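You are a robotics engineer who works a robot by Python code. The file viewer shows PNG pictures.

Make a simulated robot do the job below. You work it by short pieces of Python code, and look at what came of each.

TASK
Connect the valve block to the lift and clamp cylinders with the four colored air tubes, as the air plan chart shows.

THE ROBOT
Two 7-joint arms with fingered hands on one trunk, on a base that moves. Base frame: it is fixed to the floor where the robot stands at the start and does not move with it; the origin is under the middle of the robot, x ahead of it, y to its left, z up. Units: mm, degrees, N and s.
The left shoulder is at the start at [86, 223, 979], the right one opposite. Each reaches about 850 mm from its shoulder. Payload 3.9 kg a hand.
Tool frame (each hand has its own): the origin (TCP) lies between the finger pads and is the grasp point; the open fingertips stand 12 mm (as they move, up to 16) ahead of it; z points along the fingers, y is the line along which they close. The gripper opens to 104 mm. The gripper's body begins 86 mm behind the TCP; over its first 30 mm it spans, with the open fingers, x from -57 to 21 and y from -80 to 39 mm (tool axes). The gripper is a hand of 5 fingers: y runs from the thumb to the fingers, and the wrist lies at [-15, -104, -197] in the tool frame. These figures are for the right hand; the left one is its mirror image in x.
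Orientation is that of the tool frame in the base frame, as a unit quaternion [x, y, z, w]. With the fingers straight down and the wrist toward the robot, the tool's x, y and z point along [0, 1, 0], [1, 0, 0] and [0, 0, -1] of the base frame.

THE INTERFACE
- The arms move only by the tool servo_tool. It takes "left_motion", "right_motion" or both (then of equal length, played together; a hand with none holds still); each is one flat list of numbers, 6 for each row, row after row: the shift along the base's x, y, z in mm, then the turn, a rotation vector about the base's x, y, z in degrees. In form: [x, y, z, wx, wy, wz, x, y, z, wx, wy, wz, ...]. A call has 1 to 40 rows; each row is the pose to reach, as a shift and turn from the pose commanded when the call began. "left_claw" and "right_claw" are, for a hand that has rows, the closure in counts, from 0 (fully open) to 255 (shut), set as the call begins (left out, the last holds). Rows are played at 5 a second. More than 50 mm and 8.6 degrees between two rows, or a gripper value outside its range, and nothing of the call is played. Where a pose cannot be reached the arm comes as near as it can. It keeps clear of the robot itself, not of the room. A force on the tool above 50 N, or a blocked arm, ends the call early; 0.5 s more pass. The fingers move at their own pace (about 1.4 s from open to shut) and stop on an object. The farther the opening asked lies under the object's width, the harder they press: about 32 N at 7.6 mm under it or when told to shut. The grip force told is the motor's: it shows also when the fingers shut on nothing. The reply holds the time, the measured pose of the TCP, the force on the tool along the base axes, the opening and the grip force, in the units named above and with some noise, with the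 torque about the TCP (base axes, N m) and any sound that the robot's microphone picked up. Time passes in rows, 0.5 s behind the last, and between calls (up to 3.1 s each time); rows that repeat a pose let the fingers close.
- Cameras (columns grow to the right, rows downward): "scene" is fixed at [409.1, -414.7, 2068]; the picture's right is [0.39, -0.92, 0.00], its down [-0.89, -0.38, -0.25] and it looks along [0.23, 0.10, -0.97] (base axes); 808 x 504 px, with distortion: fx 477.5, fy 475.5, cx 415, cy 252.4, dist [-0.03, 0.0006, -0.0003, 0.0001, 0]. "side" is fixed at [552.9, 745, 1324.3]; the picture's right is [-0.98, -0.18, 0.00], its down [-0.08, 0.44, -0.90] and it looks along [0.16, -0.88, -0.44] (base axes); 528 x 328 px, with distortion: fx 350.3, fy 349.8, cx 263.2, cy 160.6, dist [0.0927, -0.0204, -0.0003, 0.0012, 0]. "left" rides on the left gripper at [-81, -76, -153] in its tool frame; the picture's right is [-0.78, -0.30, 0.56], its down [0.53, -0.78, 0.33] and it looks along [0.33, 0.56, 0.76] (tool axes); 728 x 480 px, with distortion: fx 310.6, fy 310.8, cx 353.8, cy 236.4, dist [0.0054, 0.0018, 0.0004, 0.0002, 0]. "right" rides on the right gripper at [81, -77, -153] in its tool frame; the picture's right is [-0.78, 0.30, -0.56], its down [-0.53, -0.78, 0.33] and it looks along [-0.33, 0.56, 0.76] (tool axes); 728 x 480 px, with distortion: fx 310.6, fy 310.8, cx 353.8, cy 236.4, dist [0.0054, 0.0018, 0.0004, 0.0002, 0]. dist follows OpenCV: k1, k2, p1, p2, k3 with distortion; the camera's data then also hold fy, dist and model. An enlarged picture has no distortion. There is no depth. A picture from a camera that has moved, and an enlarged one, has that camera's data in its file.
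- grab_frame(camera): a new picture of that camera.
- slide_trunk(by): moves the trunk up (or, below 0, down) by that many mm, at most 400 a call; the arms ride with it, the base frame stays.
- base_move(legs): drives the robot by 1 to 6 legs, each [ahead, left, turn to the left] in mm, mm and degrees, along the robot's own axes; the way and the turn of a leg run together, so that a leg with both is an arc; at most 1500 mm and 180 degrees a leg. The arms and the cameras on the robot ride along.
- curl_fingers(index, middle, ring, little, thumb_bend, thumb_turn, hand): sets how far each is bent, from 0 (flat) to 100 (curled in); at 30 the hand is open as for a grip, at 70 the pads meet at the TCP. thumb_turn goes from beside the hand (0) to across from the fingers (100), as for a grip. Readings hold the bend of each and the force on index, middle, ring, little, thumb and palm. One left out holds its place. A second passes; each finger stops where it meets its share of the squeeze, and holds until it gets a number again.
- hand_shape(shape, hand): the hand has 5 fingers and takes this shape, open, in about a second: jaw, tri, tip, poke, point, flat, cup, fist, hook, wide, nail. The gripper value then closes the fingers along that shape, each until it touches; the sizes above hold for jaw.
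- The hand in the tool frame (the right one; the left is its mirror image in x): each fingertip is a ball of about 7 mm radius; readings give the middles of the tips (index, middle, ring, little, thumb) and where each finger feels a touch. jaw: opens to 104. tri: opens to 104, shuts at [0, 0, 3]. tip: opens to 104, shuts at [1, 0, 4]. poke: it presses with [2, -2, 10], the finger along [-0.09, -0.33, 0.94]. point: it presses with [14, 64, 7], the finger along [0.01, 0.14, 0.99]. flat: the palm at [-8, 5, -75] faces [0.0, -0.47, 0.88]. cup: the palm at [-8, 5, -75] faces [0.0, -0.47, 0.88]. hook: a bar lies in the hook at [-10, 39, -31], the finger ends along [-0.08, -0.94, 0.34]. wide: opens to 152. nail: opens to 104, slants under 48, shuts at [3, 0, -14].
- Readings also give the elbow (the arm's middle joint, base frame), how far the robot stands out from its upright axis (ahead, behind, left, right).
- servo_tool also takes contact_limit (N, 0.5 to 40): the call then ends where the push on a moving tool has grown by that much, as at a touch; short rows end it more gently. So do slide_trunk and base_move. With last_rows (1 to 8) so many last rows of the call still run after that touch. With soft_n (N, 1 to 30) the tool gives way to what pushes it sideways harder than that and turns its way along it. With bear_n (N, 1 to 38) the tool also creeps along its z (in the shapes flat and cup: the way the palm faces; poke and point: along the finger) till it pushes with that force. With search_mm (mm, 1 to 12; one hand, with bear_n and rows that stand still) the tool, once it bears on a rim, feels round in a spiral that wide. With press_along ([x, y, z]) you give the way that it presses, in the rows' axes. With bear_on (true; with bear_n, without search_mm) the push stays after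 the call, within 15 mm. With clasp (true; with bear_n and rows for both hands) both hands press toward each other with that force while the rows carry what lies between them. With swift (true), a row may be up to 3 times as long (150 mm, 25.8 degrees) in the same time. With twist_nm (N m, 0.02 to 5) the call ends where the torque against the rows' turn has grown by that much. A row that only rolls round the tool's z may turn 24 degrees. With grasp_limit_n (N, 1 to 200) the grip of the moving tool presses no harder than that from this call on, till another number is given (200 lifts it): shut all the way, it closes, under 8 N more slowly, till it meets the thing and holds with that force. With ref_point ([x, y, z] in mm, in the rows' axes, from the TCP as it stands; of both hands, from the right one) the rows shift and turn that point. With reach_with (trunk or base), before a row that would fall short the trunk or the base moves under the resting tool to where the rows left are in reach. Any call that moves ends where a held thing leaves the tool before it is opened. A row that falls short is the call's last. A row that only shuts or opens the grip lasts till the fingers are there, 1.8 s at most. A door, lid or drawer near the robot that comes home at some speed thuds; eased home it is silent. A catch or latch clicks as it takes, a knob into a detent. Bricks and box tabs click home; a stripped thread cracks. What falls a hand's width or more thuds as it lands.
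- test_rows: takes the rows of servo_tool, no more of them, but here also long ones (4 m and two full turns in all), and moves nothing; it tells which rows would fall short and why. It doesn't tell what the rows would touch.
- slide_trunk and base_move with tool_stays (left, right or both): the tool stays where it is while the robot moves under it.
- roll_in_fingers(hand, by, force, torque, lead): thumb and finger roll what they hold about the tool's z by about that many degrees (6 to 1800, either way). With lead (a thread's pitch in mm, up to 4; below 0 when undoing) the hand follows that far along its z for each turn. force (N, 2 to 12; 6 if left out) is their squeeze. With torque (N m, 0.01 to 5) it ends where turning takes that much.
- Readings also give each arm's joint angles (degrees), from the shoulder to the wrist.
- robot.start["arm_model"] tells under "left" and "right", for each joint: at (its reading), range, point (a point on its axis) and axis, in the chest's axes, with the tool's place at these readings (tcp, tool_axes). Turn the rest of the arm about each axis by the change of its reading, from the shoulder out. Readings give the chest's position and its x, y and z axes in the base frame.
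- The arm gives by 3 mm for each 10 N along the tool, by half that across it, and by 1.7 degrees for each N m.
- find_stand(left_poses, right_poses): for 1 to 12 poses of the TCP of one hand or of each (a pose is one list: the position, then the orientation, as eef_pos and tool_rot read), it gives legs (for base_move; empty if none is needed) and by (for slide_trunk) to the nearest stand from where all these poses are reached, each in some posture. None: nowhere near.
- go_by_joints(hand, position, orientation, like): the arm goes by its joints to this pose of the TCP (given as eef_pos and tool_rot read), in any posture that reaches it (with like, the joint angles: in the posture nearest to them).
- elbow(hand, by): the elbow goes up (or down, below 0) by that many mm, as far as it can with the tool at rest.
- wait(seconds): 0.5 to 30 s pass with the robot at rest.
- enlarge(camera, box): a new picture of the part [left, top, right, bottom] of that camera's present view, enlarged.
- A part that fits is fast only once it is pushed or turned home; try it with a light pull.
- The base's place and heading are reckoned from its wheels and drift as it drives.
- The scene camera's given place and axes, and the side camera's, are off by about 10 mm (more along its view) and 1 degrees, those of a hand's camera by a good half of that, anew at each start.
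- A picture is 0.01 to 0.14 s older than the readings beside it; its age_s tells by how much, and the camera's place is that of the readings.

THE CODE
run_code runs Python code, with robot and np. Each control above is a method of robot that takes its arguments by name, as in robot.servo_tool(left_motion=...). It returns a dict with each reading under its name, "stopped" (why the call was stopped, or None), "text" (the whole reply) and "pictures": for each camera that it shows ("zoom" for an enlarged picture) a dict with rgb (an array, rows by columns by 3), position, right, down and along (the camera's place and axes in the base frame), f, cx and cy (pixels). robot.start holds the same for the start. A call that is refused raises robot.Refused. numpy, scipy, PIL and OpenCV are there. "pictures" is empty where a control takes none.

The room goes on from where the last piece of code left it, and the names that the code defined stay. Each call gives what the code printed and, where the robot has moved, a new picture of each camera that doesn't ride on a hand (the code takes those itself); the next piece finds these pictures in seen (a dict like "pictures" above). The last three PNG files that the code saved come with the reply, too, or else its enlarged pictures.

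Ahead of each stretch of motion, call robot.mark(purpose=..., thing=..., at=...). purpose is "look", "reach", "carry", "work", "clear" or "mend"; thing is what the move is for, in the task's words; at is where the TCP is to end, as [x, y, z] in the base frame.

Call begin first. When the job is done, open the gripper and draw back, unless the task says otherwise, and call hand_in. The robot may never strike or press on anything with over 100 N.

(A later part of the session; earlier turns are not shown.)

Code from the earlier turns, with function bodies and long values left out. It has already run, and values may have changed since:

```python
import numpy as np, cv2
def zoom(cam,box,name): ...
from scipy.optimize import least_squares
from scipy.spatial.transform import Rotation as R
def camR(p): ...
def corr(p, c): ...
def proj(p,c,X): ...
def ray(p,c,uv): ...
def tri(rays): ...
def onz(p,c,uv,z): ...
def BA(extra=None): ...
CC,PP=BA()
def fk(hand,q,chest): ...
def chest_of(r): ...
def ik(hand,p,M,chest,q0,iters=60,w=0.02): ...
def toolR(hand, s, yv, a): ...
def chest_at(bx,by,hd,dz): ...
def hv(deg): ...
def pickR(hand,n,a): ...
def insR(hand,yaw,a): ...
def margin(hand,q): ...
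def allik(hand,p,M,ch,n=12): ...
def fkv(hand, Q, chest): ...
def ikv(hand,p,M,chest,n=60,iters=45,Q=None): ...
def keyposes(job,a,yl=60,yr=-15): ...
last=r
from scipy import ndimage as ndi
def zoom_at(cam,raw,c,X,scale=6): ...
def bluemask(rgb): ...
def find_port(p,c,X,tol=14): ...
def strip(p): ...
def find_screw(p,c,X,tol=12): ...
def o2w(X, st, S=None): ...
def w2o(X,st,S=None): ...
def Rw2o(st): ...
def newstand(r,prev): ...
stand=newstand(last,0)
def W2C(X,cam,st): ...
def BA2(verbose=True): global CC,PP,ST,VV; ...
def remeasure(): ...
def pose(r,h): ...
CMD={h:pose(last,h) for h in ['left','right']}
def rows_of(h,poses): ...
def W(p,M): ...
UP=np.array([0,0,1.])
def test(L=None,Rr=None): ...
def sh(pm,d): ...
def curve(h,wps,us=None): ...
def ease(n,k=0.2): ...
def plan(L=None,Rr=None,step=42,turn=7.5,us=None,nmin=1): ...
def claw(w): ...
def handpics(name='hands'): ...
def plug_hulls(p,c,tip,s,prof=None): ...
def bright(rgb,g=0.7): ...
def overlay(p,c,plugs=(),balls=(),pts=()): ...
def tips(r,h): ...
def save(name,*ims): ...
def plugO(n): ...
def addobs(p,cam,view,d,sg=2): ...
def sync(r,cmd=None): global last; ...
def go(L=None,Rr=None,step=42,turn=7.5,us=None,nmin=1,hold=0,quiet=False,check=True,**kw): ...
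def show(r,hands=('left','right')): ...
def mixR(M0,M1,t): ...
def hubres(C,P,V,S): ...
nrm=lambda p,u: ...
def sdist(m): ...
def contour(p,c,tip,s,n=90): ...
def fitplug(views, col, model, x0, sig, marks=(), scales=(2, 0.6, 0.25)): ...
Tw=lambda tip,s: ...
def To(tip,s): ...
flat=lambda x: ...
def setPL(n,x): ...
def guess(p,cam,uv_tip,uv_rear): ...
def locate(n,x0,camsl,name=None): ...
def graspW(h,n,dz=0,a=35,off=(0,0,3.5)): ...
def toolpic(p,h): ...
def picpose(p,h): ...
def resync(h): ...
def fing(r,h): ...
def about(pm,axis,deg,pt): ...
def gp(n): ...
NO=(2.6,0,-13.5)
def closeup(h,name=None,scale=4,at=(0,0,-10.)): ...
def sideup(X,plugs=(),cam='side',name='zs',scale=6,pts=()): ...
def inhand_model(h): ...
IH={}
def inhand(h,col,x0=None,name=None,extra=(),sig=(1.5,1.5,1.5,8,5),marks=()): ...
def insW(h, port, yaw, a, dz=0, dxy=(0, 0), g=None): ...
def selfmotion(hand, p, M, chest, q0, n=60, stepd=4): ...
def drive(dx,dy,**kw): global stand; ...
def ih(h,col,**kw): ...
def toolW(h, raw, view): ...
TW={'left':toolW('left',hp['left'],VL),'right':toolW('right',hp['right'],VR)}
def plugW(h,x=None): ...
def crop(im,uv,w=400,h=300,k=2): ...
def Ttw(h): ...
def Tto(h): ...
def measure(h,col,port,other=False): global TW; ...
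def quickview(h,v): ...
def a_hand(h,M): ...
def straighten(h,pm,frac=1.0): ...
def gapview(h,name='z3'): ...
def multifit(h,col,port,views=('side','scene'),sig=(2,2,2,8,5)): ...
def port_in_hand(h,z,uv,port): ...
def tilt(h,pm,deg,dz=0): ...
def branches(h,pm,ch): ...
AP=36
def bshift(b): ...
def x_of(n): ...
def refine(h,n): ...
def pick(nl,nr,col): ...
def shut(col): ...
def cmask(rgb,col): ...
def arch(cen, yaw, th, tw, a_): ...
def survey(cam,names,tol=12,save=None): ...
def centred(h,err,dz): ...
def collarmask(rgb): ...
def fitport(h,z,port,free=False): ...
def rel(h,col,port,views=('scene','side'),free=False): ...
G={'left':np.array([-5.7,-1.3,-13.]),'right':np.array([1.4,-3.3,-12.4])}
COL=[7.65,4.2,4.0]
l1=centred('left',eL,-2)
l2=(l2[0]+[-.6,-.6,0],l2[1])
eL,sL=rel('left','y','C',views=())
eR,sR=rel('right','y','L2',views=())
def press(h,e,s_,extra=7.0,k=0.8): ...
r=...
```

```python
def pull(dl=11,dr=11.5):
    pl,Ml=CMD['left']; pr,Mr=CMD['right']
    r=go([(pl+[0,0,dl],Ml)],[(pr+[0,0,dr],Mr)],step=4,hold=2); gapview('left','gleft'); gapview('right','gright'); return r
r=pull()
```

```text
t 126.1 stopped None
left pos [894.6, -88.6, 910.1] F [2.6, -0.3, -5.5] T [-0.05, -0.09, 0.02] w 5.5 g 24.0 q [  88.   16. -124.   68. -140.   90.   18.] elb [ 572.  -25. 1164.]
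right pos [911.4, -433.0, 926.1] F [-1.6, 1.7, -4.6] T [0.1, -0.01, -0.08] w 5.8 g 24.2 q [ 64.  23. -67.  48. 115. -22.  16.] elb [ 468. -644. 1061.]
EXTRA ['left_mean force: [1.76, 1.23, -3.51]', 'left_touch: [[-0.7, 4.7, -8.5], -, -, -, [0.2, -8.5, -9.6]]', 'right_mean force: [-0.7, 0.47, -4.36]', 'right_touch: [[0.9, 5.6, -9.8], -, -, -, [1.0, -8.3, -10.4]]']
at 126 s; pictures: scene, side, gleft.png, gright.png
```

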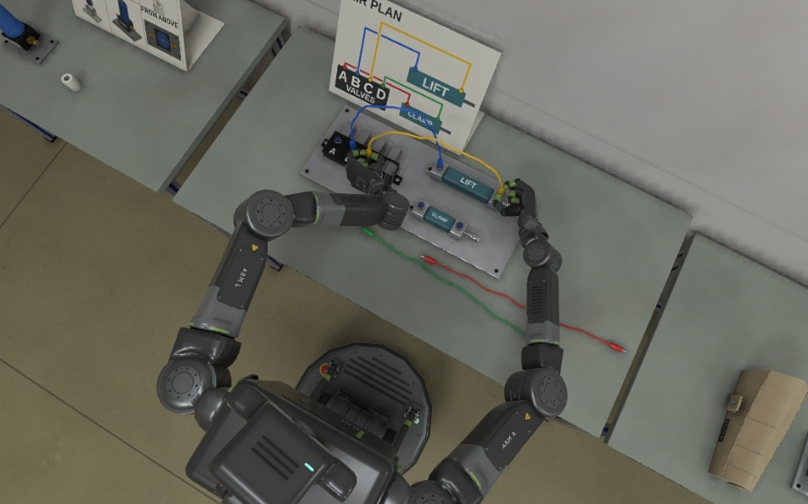

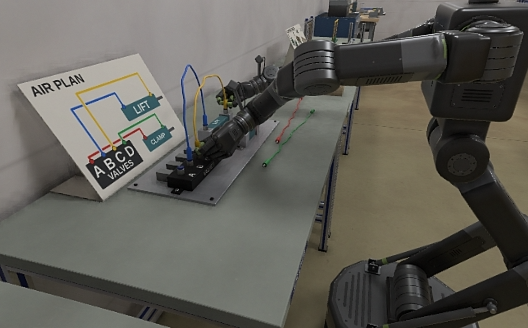

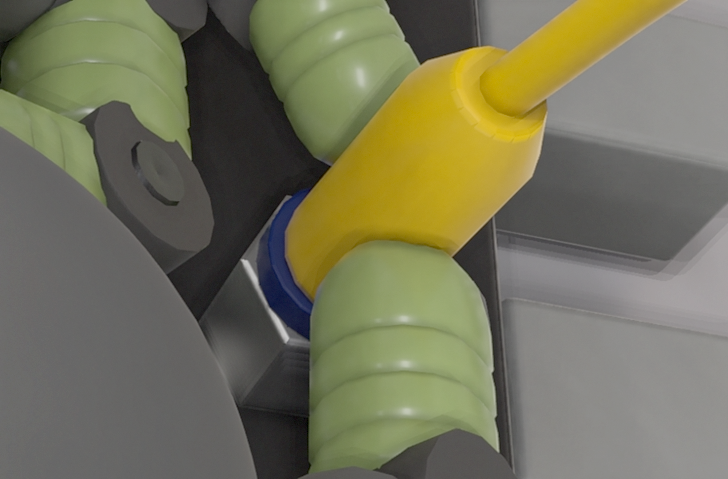

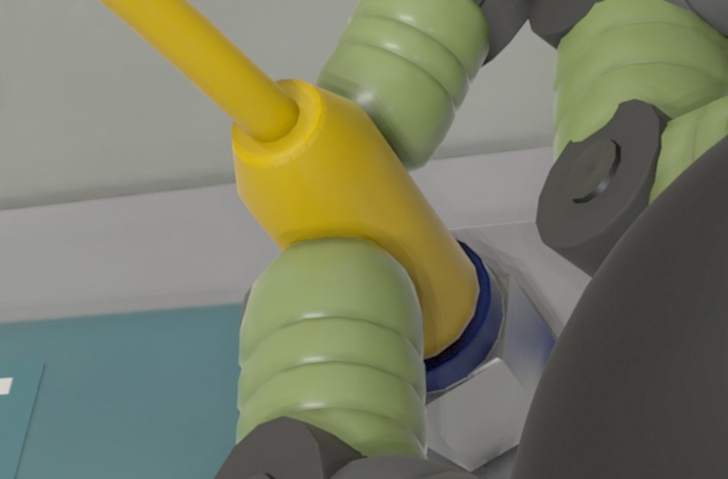

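```python
FREE=['A','D','K1','K2']
def release(thing,w=27,dl=(0,0,-3),dr=(0,0,-3)):
    pl,Ml=CMD['left']; pr,Mr=CMD['right']
    robot.mark(purpose='clear',thing=thing,at=(pl-45*Ml[:,2]).round().tolist())
    r=go([(pl+dl,Ml)],[(pr+dr,Mr)],left_claw=claw(w),right_claw=claw(w),hold=1); fing(r,'left'); fing(r,'right'); resync('left'); resync('right')
release('yellow tube')
pl,Ml=CMD['left']; pr,Mr=CMD['right']
tl=graspW('left','gL',16,AP,NO); tr=graspW('right','gR',16,AP,NO)
L=[(pl-45*Ml[:,2]+[0,0,8],Ml),(np.array([750,-130,965.]),mixR(Ml,tl[1],.55)),(tl[0]+[0,0,35],mixR(Ml,tl[1],.97)),tl]
Rr=[(pr-45*Mr[:,2]+[0,0,8],Mr),(np.array([750,-590,985.]),mixR(Mr,tr[1],.55)),(tr[0]+[8,4,35],mixR(Mr,tr[1],.97)),tr]
w=[arch((670,-400,905),-11,28,(12,0),(33,33)),arch((705,-350,965),-13,60,(50,0),(31,31)),arch((770,-280,1005),-17,85,(95,0),(29,29))]
test(L+[graspW('left','gL',0,AP,NO)]+[x[0] for x in w]+[insW('left','D',98,28,14,g=G['left']),insW('left','D',98,31,-16,g=G['left'])],Rr+[graspW('right','gR',0,AP,NO)]+[x[1] for x in w]+[insW('right','K2',-15,28,14,g=G['right']),insW('right','K2',-15,28,-16,g=G['right'])])
```

```text
t 127.4 stopped None
left pos [893.2, -88.3, 907.1] F [-0.6, -0.2, 0.8] T [0.01, 0.03, -0.01] w 25.4 g 0.1 q [  87.   16. -124.   68. -140.   89.   18.] elb [ 573.  -23. 1162.]
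right pos [912.6, -433.0, 924.3] F [0.2, -0.4, -0.6] T [0.01, 0.03, -0.01] w 27.1 g 0.1 q [ 64.  22. -66.  47. 115. -22.  15.] elb [ 472. -646. 1058.]
left tips [-1.7, 20.2, -13.3] [-0.2, -21.9, -13.7] f [0.0, 0.1, 0.0, 0.1, 0.2, 0.0] bend [71.0, 97.0, 100.0, 100.0, 50.0, 100.0] w 25.4 g 0.1 None
right tips [2.4, 20.2, -12.2] [1.7, -22.7, -15.6] f [0.1, 0.0, 0.0, 0.0, 0.0, 0.1] bend [71.0, 97.0, 100.0, 100.0, 50.0, 100.0] w 27.1 g 0.1 None
  left hand would fall short: row 7, 8 (row 7: joint 3, 5 at its end (1 is at the shoulder); short by 42.0 mm and 31.0 degrees; another posture of the arm reaches the last pose; with reach_with the robot looks for a place from which the rows are in reach)
at 127 s; pictures: scene, side
```

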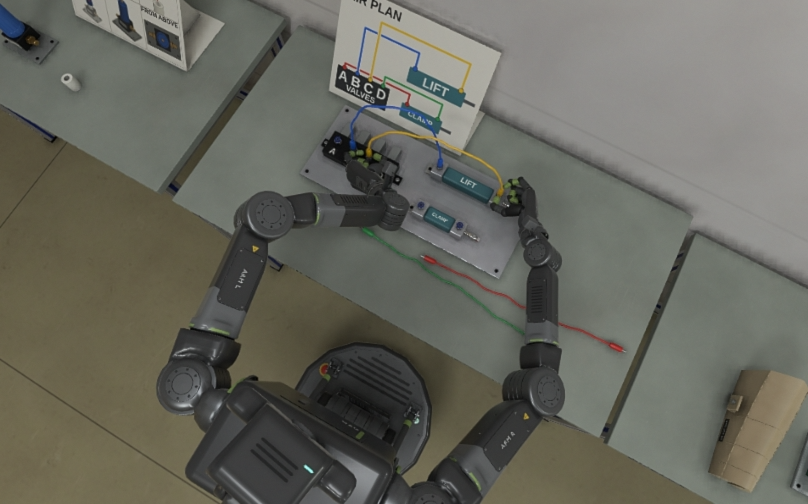

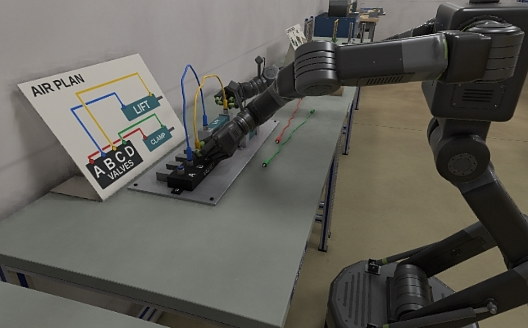

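```python
for tws in [(25,70,105),(35,80,110),(45,90,112)]:
    w=[arch((670,-400,905),-11,28,(tws[0],0),(33,33)),arch((705,-350,965),-13,60,(tws[1],0),(31,31)),arch((770,-280,1005),-17,85,(tws[2],0),(29,29))]
    print(tws,end='')
    test(L+[graspW('left','gL',0,AP,NO)]+[x[0] for x in w]+[insW('left','D',98,28,14,g=G['left']),insW('left','D',98,31,-16,g=G['left'])],Rr+[graspW('right','gR',0,AP,NO)]+[x[1] for x in w]+[insW('right','K2',-15,28,14,g=G['right']),insW('right','K2',-15,28,-16,g=G['right'])])
P=plan(L,Rr,45,8,[0,.14,.55,.88,1]); print(len(P['left'])); test(P['left'],P['right'])
```

```text
(25, 70, 105)  left hand would fall short: row 7 (row 7: joint 3, 5 at its end (1 is at the shoulder); short by 66.0 mm and 51.0 degrees; another posture of the arm reaches the last pose; with reach_with the robot looks for a place from which the rows are in reach)
(35, 80, 110)  left hand would fall short: row 6, 7 (row 6: joint 3, 5 at its end (1 is at the shoulder); short by 6.0 mm and 6.0 degrees; another posture of the arm reaches the last pose; with reach_with the robot looks for a place from which the rows are in reach)
(45, 90, 112)  left hand would fall short: row 6, 7 (row 6: joint 3, 5 at its end (1 is at the shoulder); short by 8.0 mm and 9.0 degrees; another posture of the arm reaches the last pose; with reach_with the robot looks for a place from which the rows are in reach)
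36
  every row is in reach
at 127 s; pictures: scene, side
```

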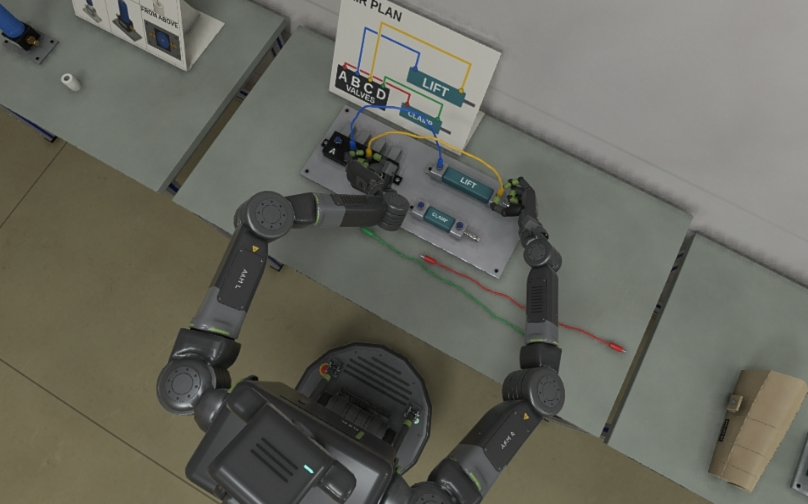

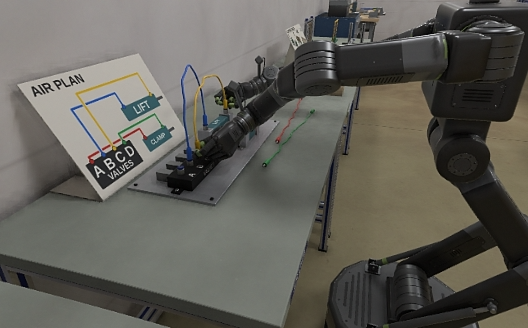

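```python
ch=chest_of(last)
def bestflip(h,pm,ch,q0=(90,15,-120,85,-140,90,-30)):
    o=selfmotion(h,*pm,ch,q0,n=12,stepd=6); 
    if not o: return -99,None
    b=max(o,key=lambda t:t[3]); return round(b[3]),b[1].round()
print('pick',bestflip('left',graspW('left','gL',0,AP,NO),ch))
for th,cen,yw in [(28,(670,-400,905),-11),(28,(680,-440,915),-11),(60,(705,-350,965),-13),(60,(730,-400,985),-13),(85,(770,-280,1005),-17),(85,(790,-330,1010),-17)]:
    print(th,cen,[(tw,bestflip('left',arch(cen,yw,th,(tw,0),(31,31))[0],ch)[0]) for tw in (0,20,40,60,80,100,120)])
print(bestflip('left',arch((705,-350,965),-13,60,(60,0),(31,31))[0],ch))
```

```text
pick (21, array([  92.,   23., -126.,  106., -143.,   87.,  -97.]))
28 (670, -400, 905) [(0, 27), (20, 1), (40, -7), (60, -6), (80, -11), (100, -17), (120, -21)]
28 (680, -440, 915) [(0, 30), (20, 7), (40, 0), (60, -2), (80, -10), (100, -15), (120, -20)]
60 (705, -350, 965) [(0, -10), (20, 16), (40, -13), (60, -7), (80, 3), (100, -1), (120, -3)]
60 (730, -400, 985) [(0, -9), (20, 19), (40, -7), (60, 1), (80, 8), (100, 2), (120, -3)]
85 (770, -280, 1005) [(0, 4), (20, 13), (40, 11), (60, -9), (80, 5), (100, 17), (120, 13)]
85 (790, -330, 1010) [(0, 7), (20, 18), (40, 10), (60, -5), (80, 10), (100, 19), (120, 14)]
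(-7, array([ 110.,   25., -151.,  121., -171.,   88.,    5.]))
at 127 s; pictures: none, as the robot has not moved
```

```python
cp,cR=chest_of(last)
def chb(b): return cp+bshift(b),cR
gw=[(graspW('left','gL',0,AP,NO)),arch((675,-410,905),-11,28,(15,0),(33,33))[0],arch((695,-390,940),-12,45,(38,0),(32,32))[0],arch((715,-365,970),-13,60,(60,0),(31,31))[0],arch((770,-295,1005),-17,85,(100,0),(29,29))[0],insW('left','D',98,30,-10,g=G['left'])]
for b in [(210,-290),(160,-290),(160,-230),(130,-260),(190,-200),(150,-180)]:
    print('green',b,[bestflip('left',pm,chb(b))[0] for pm in gw],'R',[int(ikv('right',*pm,chb(b),Q=np.array([[75.,60,-95,100,30,-60,50],[64,24,-67,60,100,-25,25]]))[0][0]) for pm in (graspW('right','gR',0,AP,NO),insW('right','K2',-15,28,-10,g=G['right']))])
for b in [(210,-290),(160,-290),(160,-230),(190,-200),(190,-130),(220,-80)]:
    print('red',b,'pick',bestflip('left',graspW('left','rL',0,AP,NO),chb(b))[0],'A',[(yw,bestflip('left',insW('left','A',yw,30,-10,g=G['left']),chb(b))[0]) for yw in (65,75,85)],'K1',[(yw,int(ikv('right',*insW('right','K1',yw,28,-10,g=G['right']),chb(b),Q=np.array([[75.,10,-75,80,30,-60,90],[64,24,-67,60,100,-25,25]]))[0][0])) for yw in (-30,-50,-65)])
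```

```text
green (210, -290) [21, 8, -7, -4, 18, 23] R [23, 44]
green (160, -290) [22, 12, -6, -3, 18, 24] R [27, 51]
green (160, -230) [25, 16, 1, 2, 20, 18] R [35, 55]
green (130, -260) [25, 16, -2, 1, 19, 15] R [33, 50]
green (190, -200) [26, 17, 3, 6, 18, 18] R [35, 58]
green (150, -180) [27, 20, 6, 7, 22, -99] R [43, 49]
red (210, -290) pick 17 A [(65, -7), (75, 2), (85, 10)] K1 [(-30, 28), (-50, 26), (-65, 20)]
red (160, -290) pick 18 A [(65, -3), (75, 6), (85, 14)] K1 [(-30, 29), (-50, 23), (-65, 14)]
red (160, -230) pick 6 A [(65, 1), (75, 10), (85, 16)] K1 [(-30, 30), (-50, 27), (-65, 24)]
red (190, -200) pick 1 A [(65, 2), (75, 10), (85, 16)] K1 [(-30, 29), (-50, 26), (-65, 25)]
red (190, -130) pick -99 A [(65, 7), (75, 13), (85, 18)] K1 [(-30, 35), (-50, 27), (-65, 25)]
red (220, -80) pick -99 A [(65, 9), (75, 15), (85, 19)] K1 [(-30, 39), (-50, 27), (-65, 25)]
at 127 s; pictures: none, as the robot has not moved
```

```python
def lpose(P,az,th,tw,a_=31):
    t=np.radians(th); s_=hv(az)*np.cos(t)-UP*np.sin(t); y=R.from_rotvec(-s_*np.radians(tw)).apply(hv(az-90)); M=toolR('left',s_,y,a_); return W(np.array(P)-M@G['left'],M)
def bf(pm,ch):
    o=selfmotion('left',*pm,ch,(95,15,-125,95,-145,90,-30),n=8,stepd=7); return max([round(t[3]) for t in o],default=-99)
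for P,th in [((725,-175,915),25),((750,-175,975),50),((750,-175,1030),50),((790,-160,1020),72)]:
    for az in (78,105,130):
        print(P,th,'az',az,[(tw,bf(lpose(P,az,th,tw),ch)) for tw in (-20,0,20,40,60,80)])
```

```text
(725, -175, 915) 25 az 78 [(-20, 38), (0, 29), (20, 5), (40, -4), (60, -4), (80, -11)]
(725, -175, 915) 25 az 105 [(-20, 40), (0, 33), (20, 21), (40, 9), (60, -1), (80, -10)]
(725, -175, 915) 25 az 130 [(-20, 36), (0, 27), (20, 17), (40, 7), (60, -3), (80, -13)]
(750, -175, 975) 50 az 78 [(-20, 17), (0, 23), (20, 12), (40, -6), (60, -1), (80, 0)]
(750, -175, 975) 50 az 105 [(-20, 43), (0, 31), (20, 17), (40, 16), (60, 6), (80, 0)]
(750, -175, 975) 50 az 130 [(-20, 37), (0, 31), (20, 21), (40, 11), (60, 4), (80, -8)]
(750, -175, 1030) 50 az 78 [(-20, 18), (0, 30), (20, 23), (40, 1), (60, 3), (80, 2)]
(750, -175, 1030) 50 az 105 [(-20, 43), (0, 30), (20, 24), (40, 18), (60, 8), (80, -1)]
(750, -175, 1030) 50 az 130 [(-20, 36), (0, 31), (20, 22), (40, 13), (60, 4), (80, -10)]
(790, -160, 1020) 72 az 78 [(-20, -5), (0, -4), (20, 29), (40, 0), (60, 0), (80, 11)]
(790, -160, 1020) 72 az 105 [(-20, -14), (0, 32), (20, 9), (40, 12), (60, 16), (80, 8)]
(790, -160, 1020) 72 az 130 [(-20, 36), (0, 19), (20, 21), (40, 17), (60, 10), (80, -1)]
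at 127 s; pictures: none, as the robot has not moved
```

```python
def rpose(P,az,th,tw,a_=31):
    t=np.radians(th); s_=hv(az)*np.cos(t)-UP*np.sin(t); y=R.from_rotvec(-s_*np.radians(tw)).apply(hv(az+90)); M=toolR('right',s_,y,a_); return W(np.array(P)-M@G['right'],M)
CL=[lpose((725,-175,915),98,25,5,33),lpose((752,-170,975),108,52,32),lpose((812,-150,998),110,78,66,29)]
CR=[rpose((632,-655,912),-101,25,0,33),rpose((670,-582,972),-102,52,0),rpose((745,-473,998),-104,80,0,29)]
test(L+[graspW('left','gL',0,AP,NO)]+CL+[insW('left','D',98,28,14,g=G['left']),insW('left','D',98,31,-16,g=G['left'])],Rr+[graspW('right','gR',0,AP,NO)]+CR+[insW('right','K2',-15,28,14,g=G['right']),insW('right','K2',-15,28,-16,g=G['right'])])
L=[(pl-45*Ml[:,2]+[0,0,8],Ml),lpose((775,-150,975),110,62,48,32),lpose((722,-160,925),95,22,5,35),tl]
Rr=[(pr-45*Mr[:,2]+[0,0,8],Mr),(np.array([780,-560,985.]),mixR(Mr,tr[1],.38)),(np.array([640,-655,925.]),mixR(Mr,tr[1],.8)),tr]
P=plan(L,Rr,45,8,[0,.1,.42,.76,1]); print(len(P['left']))
robot.mark(purpose='reach',thing='green tube, both ends',at=graspW('left','gL',0,AP,NO)[0].round().tolist())
r=go(L,Rr,45,8,[0,.1,.42,.76,1])
refine('left','gL'); refine('right','gR')
for h,n in [('left','gL'),('right','gR')]: print(h,CMD[h][0]-graspW(h,n,0,AP,NO)[0])
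```

```text
every row is in reach
35
t 135.6 stopped None
left pos [705.2, -151.1, 861.6] F [0.2, -0.2, 0.1] T [0.01, 0.0, -0.01] w 26.8 g 0.0 q [  98.   21. -131.  107. -138.   83.  -94.] elb [ 569.    5. 1223.]
right pos [597.5, -675.1, 865.5] F [-0.1, -0.1, -0.7] T [0.01, -0.01, -0.05] w 27.4 g 0.0 q [  86.   54. -117.  119.   26.  -90.   74.] elb [ 381. -785. 1171.]
gL [ 706.53 -162.17   78.7 ] -> [ 709.93 -159.13   79.2 ] [0.87]
gR [ 603.83 -670.05 -101.31] -> [ 603.17 -666.73 -100.98] [0.76]
left [-4.3  -2.12 15.95]
right [-1.22 -4.68 16.47]
at 136 s; pictures: scene, side, lleft.png, lright.png
```

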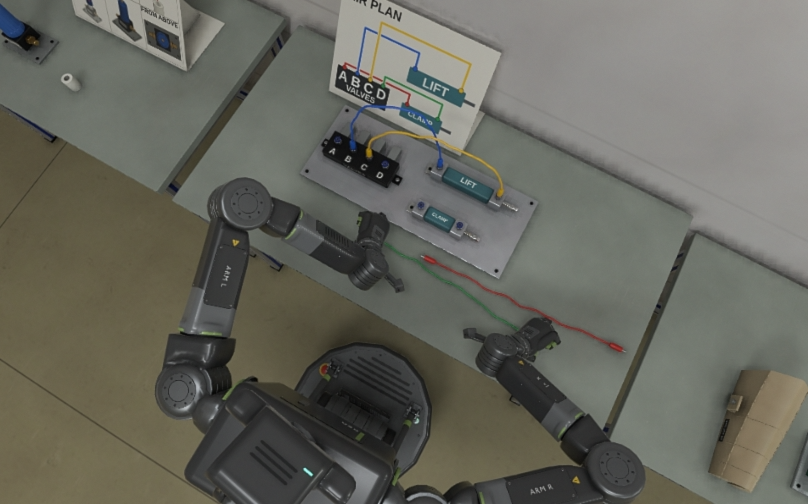

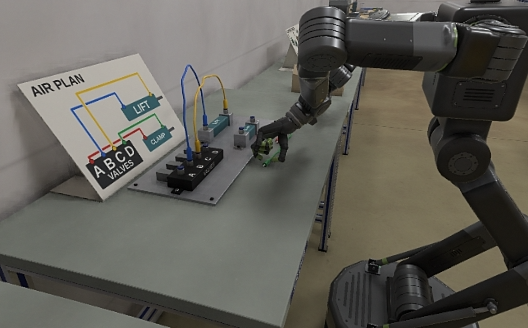

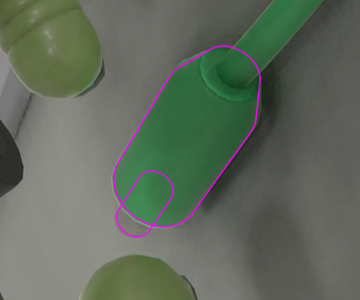

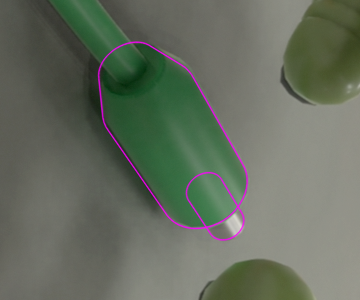

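```python
pick('gL','gR','g')
```

```text
t 137.7 stopped None
left pos [709.2, -147.2, 847.3] F [-0.2, 0.5, 3.3] T [-0.02, -0.05, 0.03] w 28.0 g 0.1 q [  97.   20. -132.  105. -140.   82.  -93.] elb [ 572.   -1. 1215.]
right pos [599.4, -670.6, 848.0] F [-0.3, -0.9, 2.6] T [0.03, -0.04, -0.01] w 27.6 g 0.0 q [  84.   53. -118.  117.   24.  -89.   75.] elb [ 384. -780. 1162.]
EXTRA ['left_mean force: [0.34, 0.81, 1.88]', 'left_touch: [[-6.2, 17.5, -7.4], -, -, -, [-7.8, -17.6, -7.8]]', 'right_mean force: [-0.05, -0.39, 0.74]', 'right_touch: [[5.4, 17.6, -6.9], -, -, -, -]']
t 139.8 stopped None
left pos [709.2, -147.2, 847.5] F [0.6, 0.3, 3.5] T [-0.01, -0.01, 0.02] w 10.6 g 4.7 q [  97.   20. -132.  105. -139.   82.  -93.] elb [ 572.   -1. 1215.]
right pos [599.5, -670.3, 848.4] F [0.5, 0.2, 2.8] T [0.05, -0.03, -0.01] w 10.5 g 5.2 q [  84.   53. -118.  117.   24.  -89.   75.] elb [ 384. -780. 1162.]
EXTRA ['left_mean force: [0.77, 0.04, 3.32]', 'left_touch: [[-4.2, 6.9, -11.0], -, -, -, [-4.1, -7.8, -13.7]]', 'right_mean force: [0.68, -0.09, 3.27]', 'right_touch: [[3.2, 5.5, -10.7], -, -, -, [3.2, -7.6, -12.9]]']
left tips [-4.0, 10.8, -13.7] [-1.6, -12.5, -15.5] f [6.5, 0.1, 0.0, 0.0, 4.2, 0.1] bend [74.0, 98.0, 100.0, 100.0, 50.0, 100.0] w 10.6 g 4.7 [[-4.2, 6.9, -11.0], None, None, None, [-4.1, -7.8, -13.7]]
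right tips [4.3, 10.7, -13.8] [3.0, -14.5, -15.9] f [6.7, 0.0, 0.0, 0.1, 4.8, 0.0] bend [74.0, 98.0, 100.0, 100.0, 50.0, 100.0] w 10.5 g 5.2 [[3.2, 5.5, -10.7], None, None, None, [3.2, -7.6, -12.9]]
t 140.9 stopped None
left pos [709.7, -150.1, 862.4] F [0.8, 1.0, 0.4] T [0.0, -0.02, 0.0] w 10.1 g 2.9 q [  98.   21. -131.  106. -138.   83.  -94.] elb [ 572.    4. 1225.]
right pos [599.4, -668.1, 863.1] F [-0.1, -0.3, -0.1] T [0.0, 0.02, -0.01] w 10.1 g 3.1 q [  85.   53. -117.  119.   26.  -91.   74.] elb [ 384. -782. 1166.]
EXTRA ['left_touch: [[-3.2, 6.0, -12.8], -, -, -, [-3.5, -7.7, -14.6]]', 'right_touch: [[2.0, 6.3, -13.8], -, -, -, [4.1, -7.5, -15.4]]']
left tips [-2.9, 11.5, -13.7] [-2.6, -13.8, -15.6] f [2.5, 0.0, 0.1, 0.0, 2.6, 0.0] bend [74.0, 97.0, 99.0, 100.0, 50.0, 100.0] w 10.1 g 2.9 [[-3.2, 6.0, -12.8], None, None, None, [-3.5, -7.7, -14.6]]
right tips [3.3, 10.6, -14.0] [2.6, -13.6, -14.8] f [2.3, 0.0, 0.0, 0.0, 2.3, 0.0] bend [74.0, 98.0, 99.0, 100.0, 50.0, 100.0] w 10.1 g 3.1 [[2.0, 6.3, -13.8], None, None, None, [4.1, -7.5, -15.4]]
left in hand [ -4.92  -0.8  -13.18  31.92   0.63] [0.77]
right in hand [  0.96  -3.03 -12.45  33.97  -0.8 ] [0.7]
at 141 s; pictures: scene, side, zleft.png, zright.png
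```

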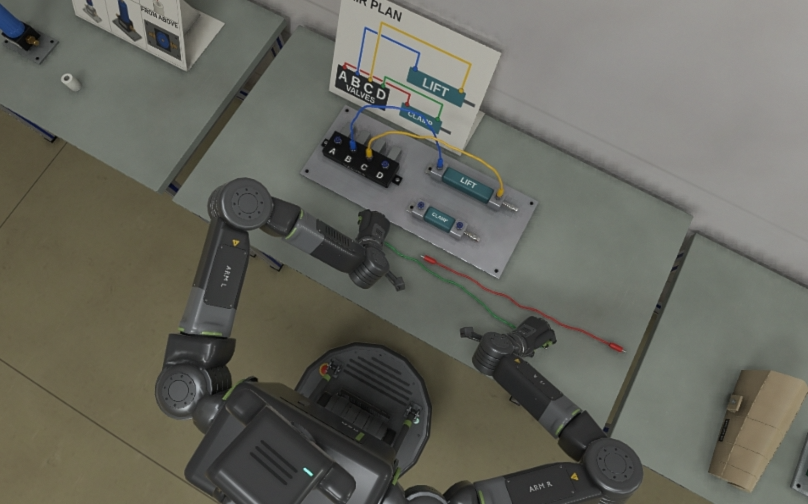

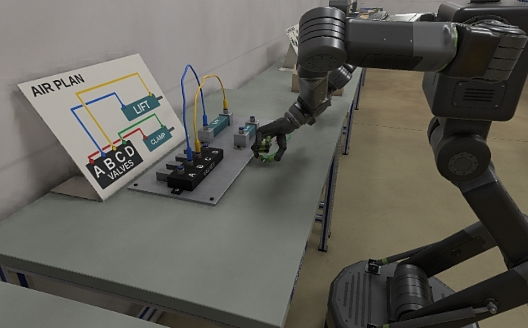

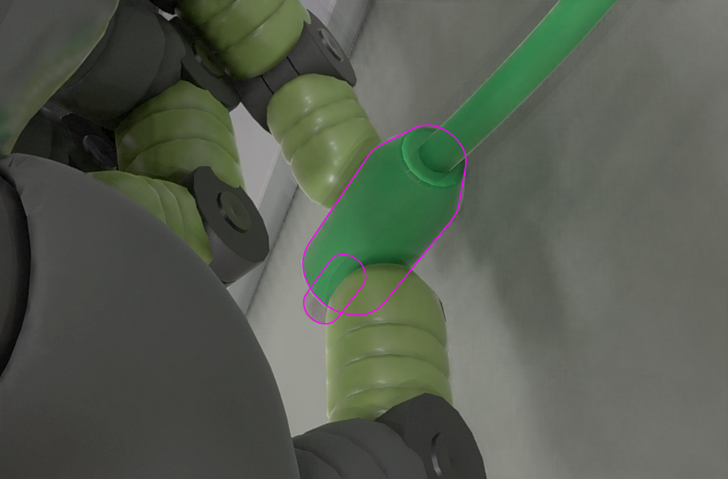

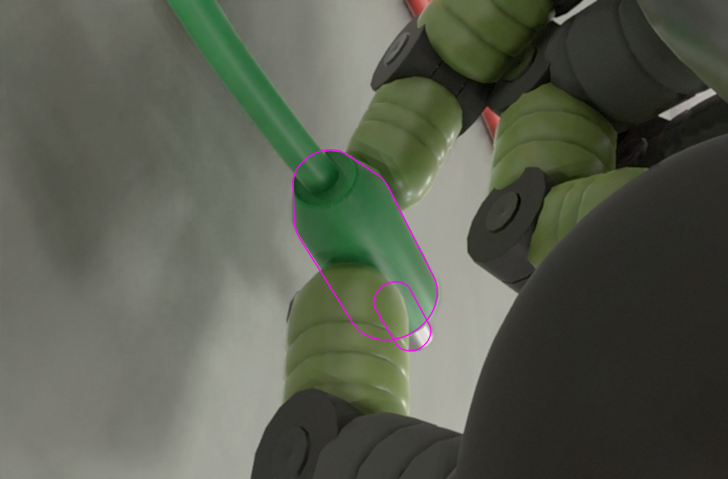

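```python
tl=insW('left','D',98,27,10,g=G['left']); tr=insW('right','K2',-15,29,10,g=G['right'])
L=CL+[(tl[0]+[-12,-3,22],tl[1]),tl]; Rr=CR+[(tr[0]+[-6,-10,22],tr[1]),tr]
robot.mark(purpose='carry',thing='green tube to valve port D and the clamp cylinder rod-end port',at=tl[0].round().tolist())
us=[0,.22,.5,.79,.92,1]
print(len(plan(L,Rr,36,7.5,us)['left']))
r=go(L,Rr,us=us,step=36,turn=7.5,left_claw=255,right_claw=255,grasp_limit_n=12,hold=1); fing(r,'left'); fing(r,'right')
inhand('left','g',x0=[*G['left'],26,0]); inhand('right','g',x0=[*G['right'],28,0])
eL,sL=rel('left','g','D'); eR,sR=rel('right','g','K2')
```

```text
29
t 147.2 stopped None
left pos [886.5, -135.8, 931.9] F [0.5, 0.1, -0.6] T [-0.02, -0.01, 0.01] w 8.3 g 5.7 q [  87.   13. -120.   69. -145.   95.   19.] elb [ 576.  -44. 1162.]
right pos [798.1, -369.7, 948.0] F [-0.9, 0.0, -0.3] T [-0.01, 0.0, -0.01] w 9.0 g 5.0 q [ 63.  38. -79.  90.  33. -19. 109.] elb [ 428. -713. 1072.]
EXTRA ['left_touch: [[-4.4, 5.9, -12.5], -, -, -, [-4.2, -8.5, -12.7]]', 'right_touch: [[2.6, 6.3, -13.2], -, -, -, [2.9, -8.0, -14.2]]']
left tips [-3.8, 10.8, -13.8] [-2.9, -13.3, -14.3] f [4.4, 0.1, 0.0, 0.1, 4.6, 0.0] bend [74.0, 100.0, 100.0, 100.0, 50.0, 100.0] w 8.3 g 5.7 [[-4.4, 5.9, -12.5], None, None, None, [-4.2, -8.5, -12.7]]
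right tips [3.3, 11.0, -13.7] [2.6, -13.6, -14.8] f [5.3, 0.1, 0.1, 0.0, 5.4, 0.0] bend [74.0, 100.0, 100.0, 100.0, 50.0, 100.0] w 9.0 g 5.0 [[2.6, 6.3, -13.2], None, None, None, [2.9, -8.0, -14.2]]
left in hand [ -5.59  -0.88 -12.88  28.17  -0.52] [0.74]
right in hand [  1.05  -3.4  -12.21  31.48  -3.06] [0.69]
left port shift [1.01 0.13] 0.49
 own [ -5.58  -0.86 -12.85  28.16  -0.47] [0.74] [-1.01 -0.06  8.64]
 all [ -6.35  -1.47 -14.12  28.5   -0.05] [0.73, 0.62, 0.52] tip-port [-1.58 -0.58  9.9 ] [ 0.02  0.01 -1.  ]
right port shift [ 2.59 -1.02] 0.56
 own [  0.99  -3.31 -12.1   31.43  -3.1 ] [0.7] [ 0.61  1.52 10.26]
 all [  1.4   -3.3  -12.87  31.7   -1.07] [0.59, 0.47, 0.0] tip-port [ 1.37  0.95 10.98] [-0.    0.05 -1.  ]
at 147 s; pictures: scene, side, zleft.png, zright.png
```

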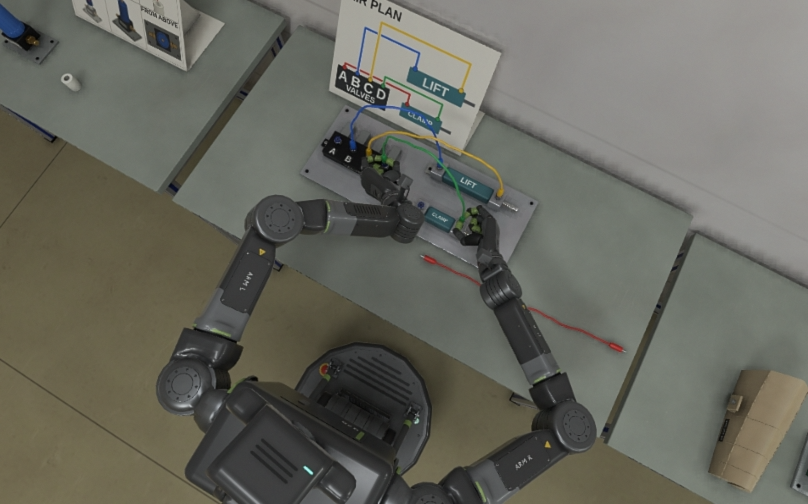

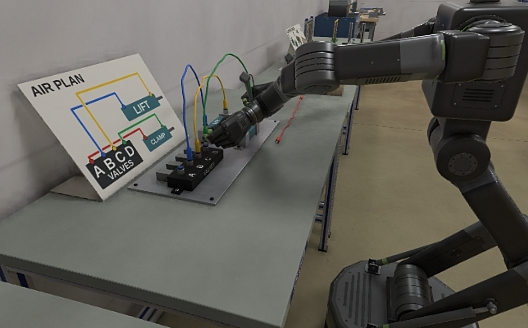

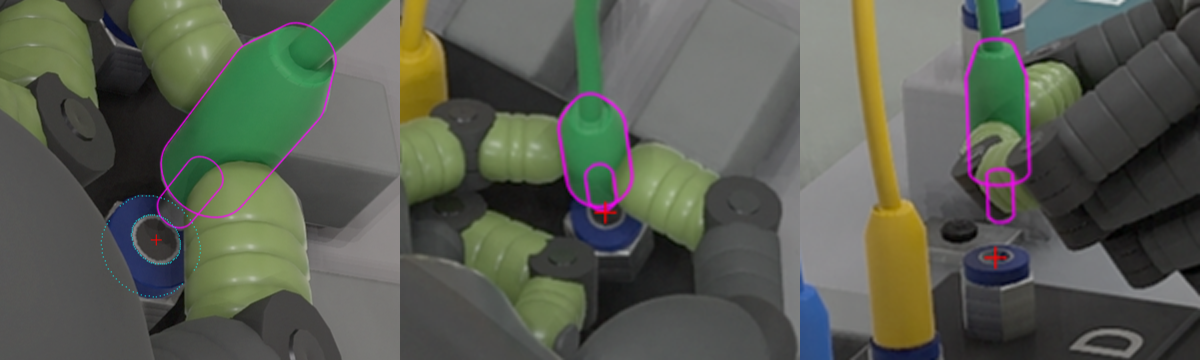

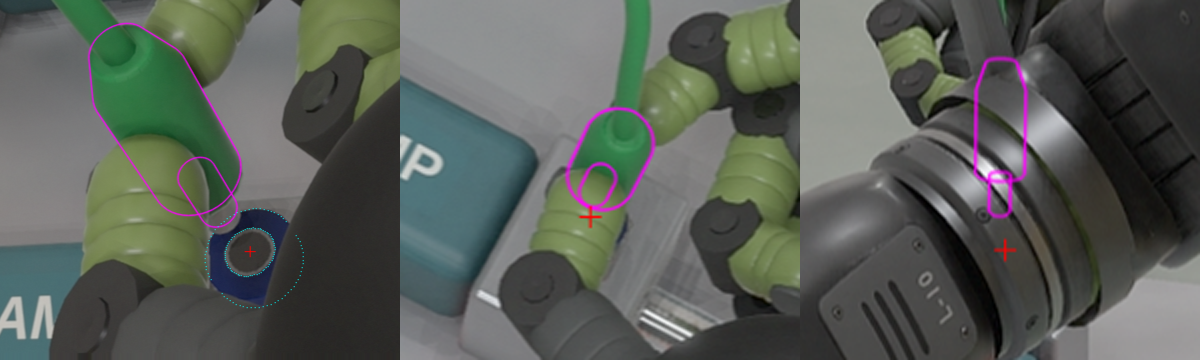

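```python
eR,sR=rel('right','g','K2',views=('scene',))
l=centred('left',eL,2.5); l=about(l,l[1][:,1],1.5,l[0]+l[1]@inhand_model('left')(IH['left'])[0])
rr=centred('right',eR,2.5); rr=about(rr,-rr[1][:,1],2,rr[0]+rr[1]@inhand_model('right')(IH['right'])[0])
print(a_hand('left',l[1]),a_hand('right',rr[1]))
r=go([l],[rr],step=4,hold=1)
eL,sL=rel('left','g','D'); eR,sR=rel('right','g','K2',views=('scene',))
```

```text
right port shift [ 2.58 -1.01] 0.57
 own [  1.19  -3.55 -12.44  31.71  -2.99] [0.69] [ 0.4   1.48 10.61]
 all [  1.37  -3.51 -12.83  31.92  -2.07] [0.7, 0.44] tip-port [ 0.79  1.21 10.94] [-0.02  0.06 -1.  ]
28.50000000000011 31.00000000000005
t 148.2 stopped None
left pos [888.6, -136.4, 923.1] F [-0.2, -0.3, -0.2] T [0.07, 0.0, -0.02] w 8.3 g 5.0 q [  86.   12. -120.   67. -144.   93.   17.] elb [ 575.  -44. 1157.]
right pos [796.8, -370.3, 938.0] F [-0.1, -0.7, -0.1] T [0.0, -0.01, -0.01] w 9.0 g 4.9 q [ 64.  37. -80.  90.  33. -21. 108.] elb [ 426. -716. 1072.]
EXTRA ['left_touch: [[-3.7, 5.7, -11.7], -, -, -, [-4.1, -8.1, -13.6]]', 'right_touch: [[3.4, 5.7, -13.5], -, -, -, [2.5, -8.3, -13.6]]']
left port shift [0.65 0.97] 0.56
 own [ -5.82  -1.2  -13.39  28.62  -0.12] [0.76] [ 0.99 -0.18  1.4 ]
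 all [ -6.25  -1.63 -14.16  28.48  -0.43] [0.76, 0.63, 0.48] tip-port [ 0.55 -0.82  2.15] [-0.   -0.01 -1.  ]
right port shift [0.53 0.84] 0.38
 own [  1.11  -3.54 -12.42  31.67  -3.04] [0.69] [-2.33  0.95  1.79]
 all [  1.09  -3.25 -12.34  31.7   -2.31] [0.7, 0.53] tip-port [-1.73  0.86  1.72] [-0.03  0.02 -1.  ]
at 148 s; pictures: scene, side, zleft.png, zright.png
```

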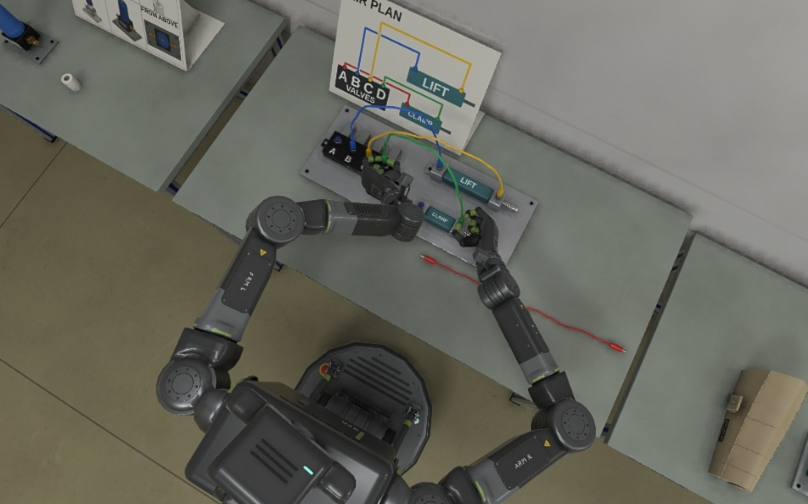

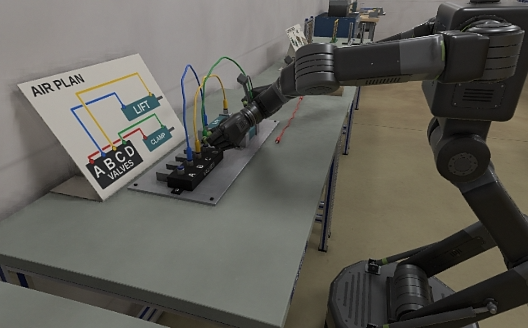

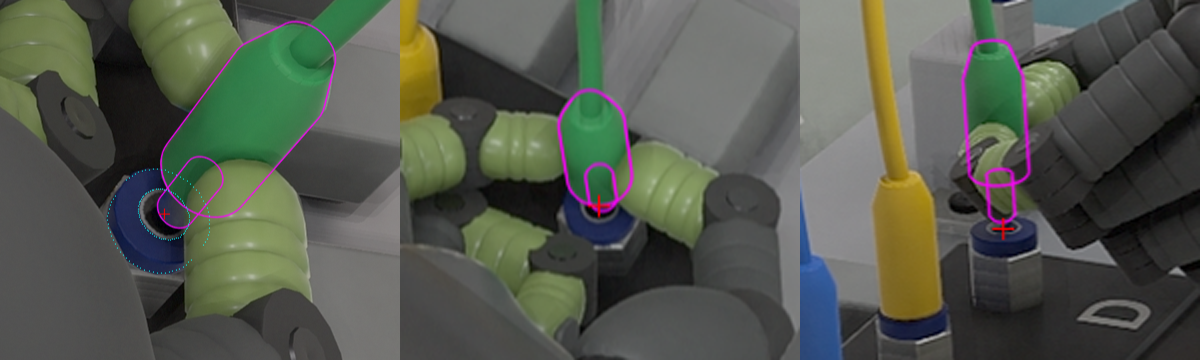

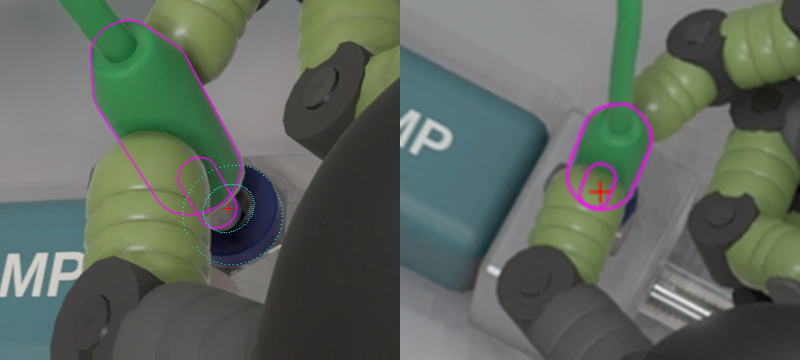

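```python
robot.mark(purpose='work',thing='green tube into valve port D and the clamp cylinder rod-end port',at=centred('left',eL,-11)[0].round().tolist())
eL=np.array([0.65,-0.6,2.0]); eR=np.array([-1.9,0.85,1.8])
r=go([centred('left',eL,1.2),centred('left',eL,-2),tilt('left',centred('left',eL,-6),1.5)],[centred('right',eR,1.2),centred('right',eR,-2),centred('right',eR,-6)],us=[0,.25,.6,1],step=2.0,turn=1.5,contact_limit=6); fing(r,'left'); fing(r,'right')
eL,sL=rel('left','g','D',views=()); eR,sR=rel('right','g','K2',views=())
```

```text
t 150.3 stopped None
left pos [888.9, -135.1, 917.1] F [0.8, 1.3, 3.3] T [-0.03, 0.03, 0.03] w 8.9 g 12.0 q [  86.   12. -120.   66. -143.   93.   16.] elb [ 575.  -47. 1156.]
right pos [799.8, -369.9, 933.1] F [0.5, 0.1, 4.9] T [-0.01, 0.02, 0.02] w 9.1 g 12.0 q [ 63.  37. -80.  89.  33. -20. 108.] elb [ 425. -712. 1068.]
EXTRA ['left_touch: [[-1.1, 5.2, -9.5], -, -, -, [-2.0, -7.3, -11.2]]', 'right_touch: [[1.6, 5.5, -11.2], -, -, -, [1.7, -8.3, -13.1]]']
left tips [-3.5, 10.3, -14.2] [-2.9, -13.3, -14.3] f [9.9, 0.0, 0.0, 0.1, 9.0, 0.1] bend [74.0, 100.0, 100.0, 100.0, 50.0, 100.0] w 8.9 g 12.0 [[-1.1, 5.2, -9.5], None, None, None, [-2.0, -7.3, -11.2]]
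right tips [2.6, 12.1, -14.0] [3.2, -13.3, -13.8] f [9.9, 0.0, 0.1, 0.0, 9.5, 0.0] bend [74.0, 100.0, 100.0, 100.0, 50.0, 100.0] w 9.1 g 12.0 [[1.6, 5.5, -11.2], None, None, None, [1.7, -8.3, -13.1]]
left port shift [1.58 0.53] 0.37
 own [ -6.19  -0.98 -13.55  28.5   -1.83] [0.74] [ 0.34  0.59 -4.01]
 all [ -6.19  -0.98 -13.55  28.5   -1.83] [0.74] tip-port [ 0.34  0.59 -4.01] [-0.02 -0.03 -1.  ]
right port shift [ 0.84 -0.19] 0.22
 own [  1.74  -3.   -12.07  31.91  -2.09] [0.7] [ 0.25  0.23 -4.25]
 all [  1.74  -3.   -12.07  31.91  -2.09] [0.7] tip-port [ 0.25  0.23 -4.25] [-0.03  0.02 -1.  ]
at 151 s; pictures: scene, side, zleft.png, zright.png
```

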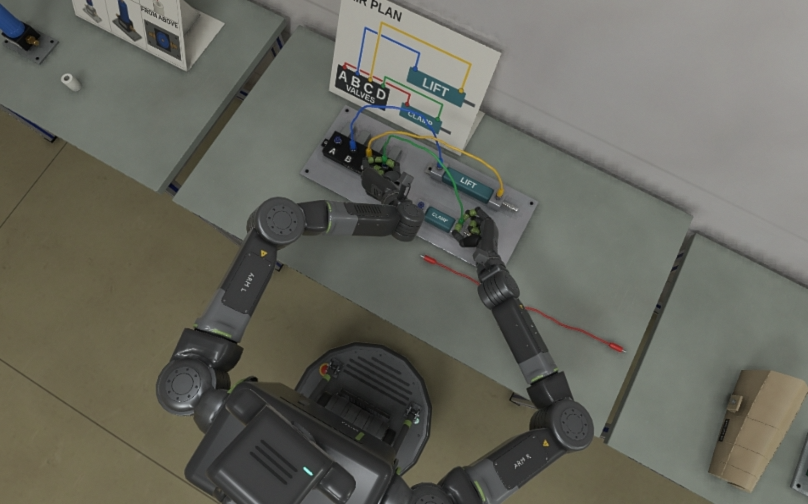

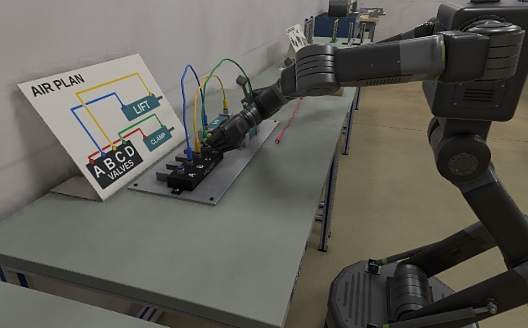

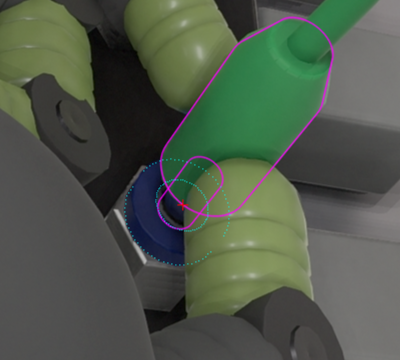

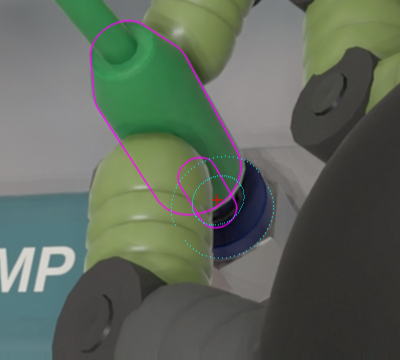

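```python
robot.mark(purpose='work',thing='green tube into valve port D',at=centred('left',eL,-11)[0].round().tolist())
r=press('left',eL,sL)
if 'snap' in r['text']:
    robot.mark(purpose='work',thing='green tube into the clamp cylinder rod-end port',at=centred('right',eR,-11)[0].round().tolist())
    r=press('right',eR,sR,extra=6.5)
    if 'snap' in r['text']: r=pull()
```

```text
t 152.3 stopped None
left pos [888.3, -134.9, 907.1] F [1.4, -0.4, 12.4] T [-0.01, 0.08, 0.01] w 8.4 g 23.9 q [  84.   12. -120.   65. -144.   92.   17.] elb [ 573.  -50. 1148.]
EXTRA ['left_touch: [[-1.2, 4.9, -10.1], -, -, -, [-2.8, -7.9, -11.1]]', 'right_touch: [[3.3, 5.0, -12.3], -, -, -, [2.5, -8.2, -12.8]]', 'heard: snap']
left tips [-3.5, 10.3, -14.2] [-5.0, -13.3, -15.7] f [22.1, 0.1, 0.0, 0.1, 23.2, 0.1] bend [74.0, 100.0, 100.0, 100.0, 50.0, 100.0] w 8.4 g 23.9 [[-1.2, 4.9, -10.1], None, None, None, [-2.8, -7.9, -11.1]]
t 154.1 stopped None
right pos [799.6, -369.2, 926.4] F [2.0, -0.1, 13.0] T [-0.13, 0.07, -0.05] w 8.7 g 23.7 q [ 62.  36. -80.  87.  32. -19. 107.] elb [ 428. -709. 1065.]
EXTRA ['left_touch: [[-0.5, 5.2, -10.5], -, -, -, [-3.0, -7.9, -11.1]]', 'right_touch: [[1.7, 5.6, -10.7], -, -, -, [3.0, -7.5, -12.6]]']
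right tips [3.9, 9.8, -13.4] [4.2, -13.0, -14.8] f [21.9, 0.0, 0.1, 0.0, 21.8, 0.0] bend [75.0, 100.0, 100.0, 100.0, 50.0, 100.0] w 8.7 g 23.7 [[1.7, 5.6, -10.7], None, None, None, [3.0, -7.5, -12.6]]
at 154 s; pictures: scene, side, gleft.png, gright.png
```

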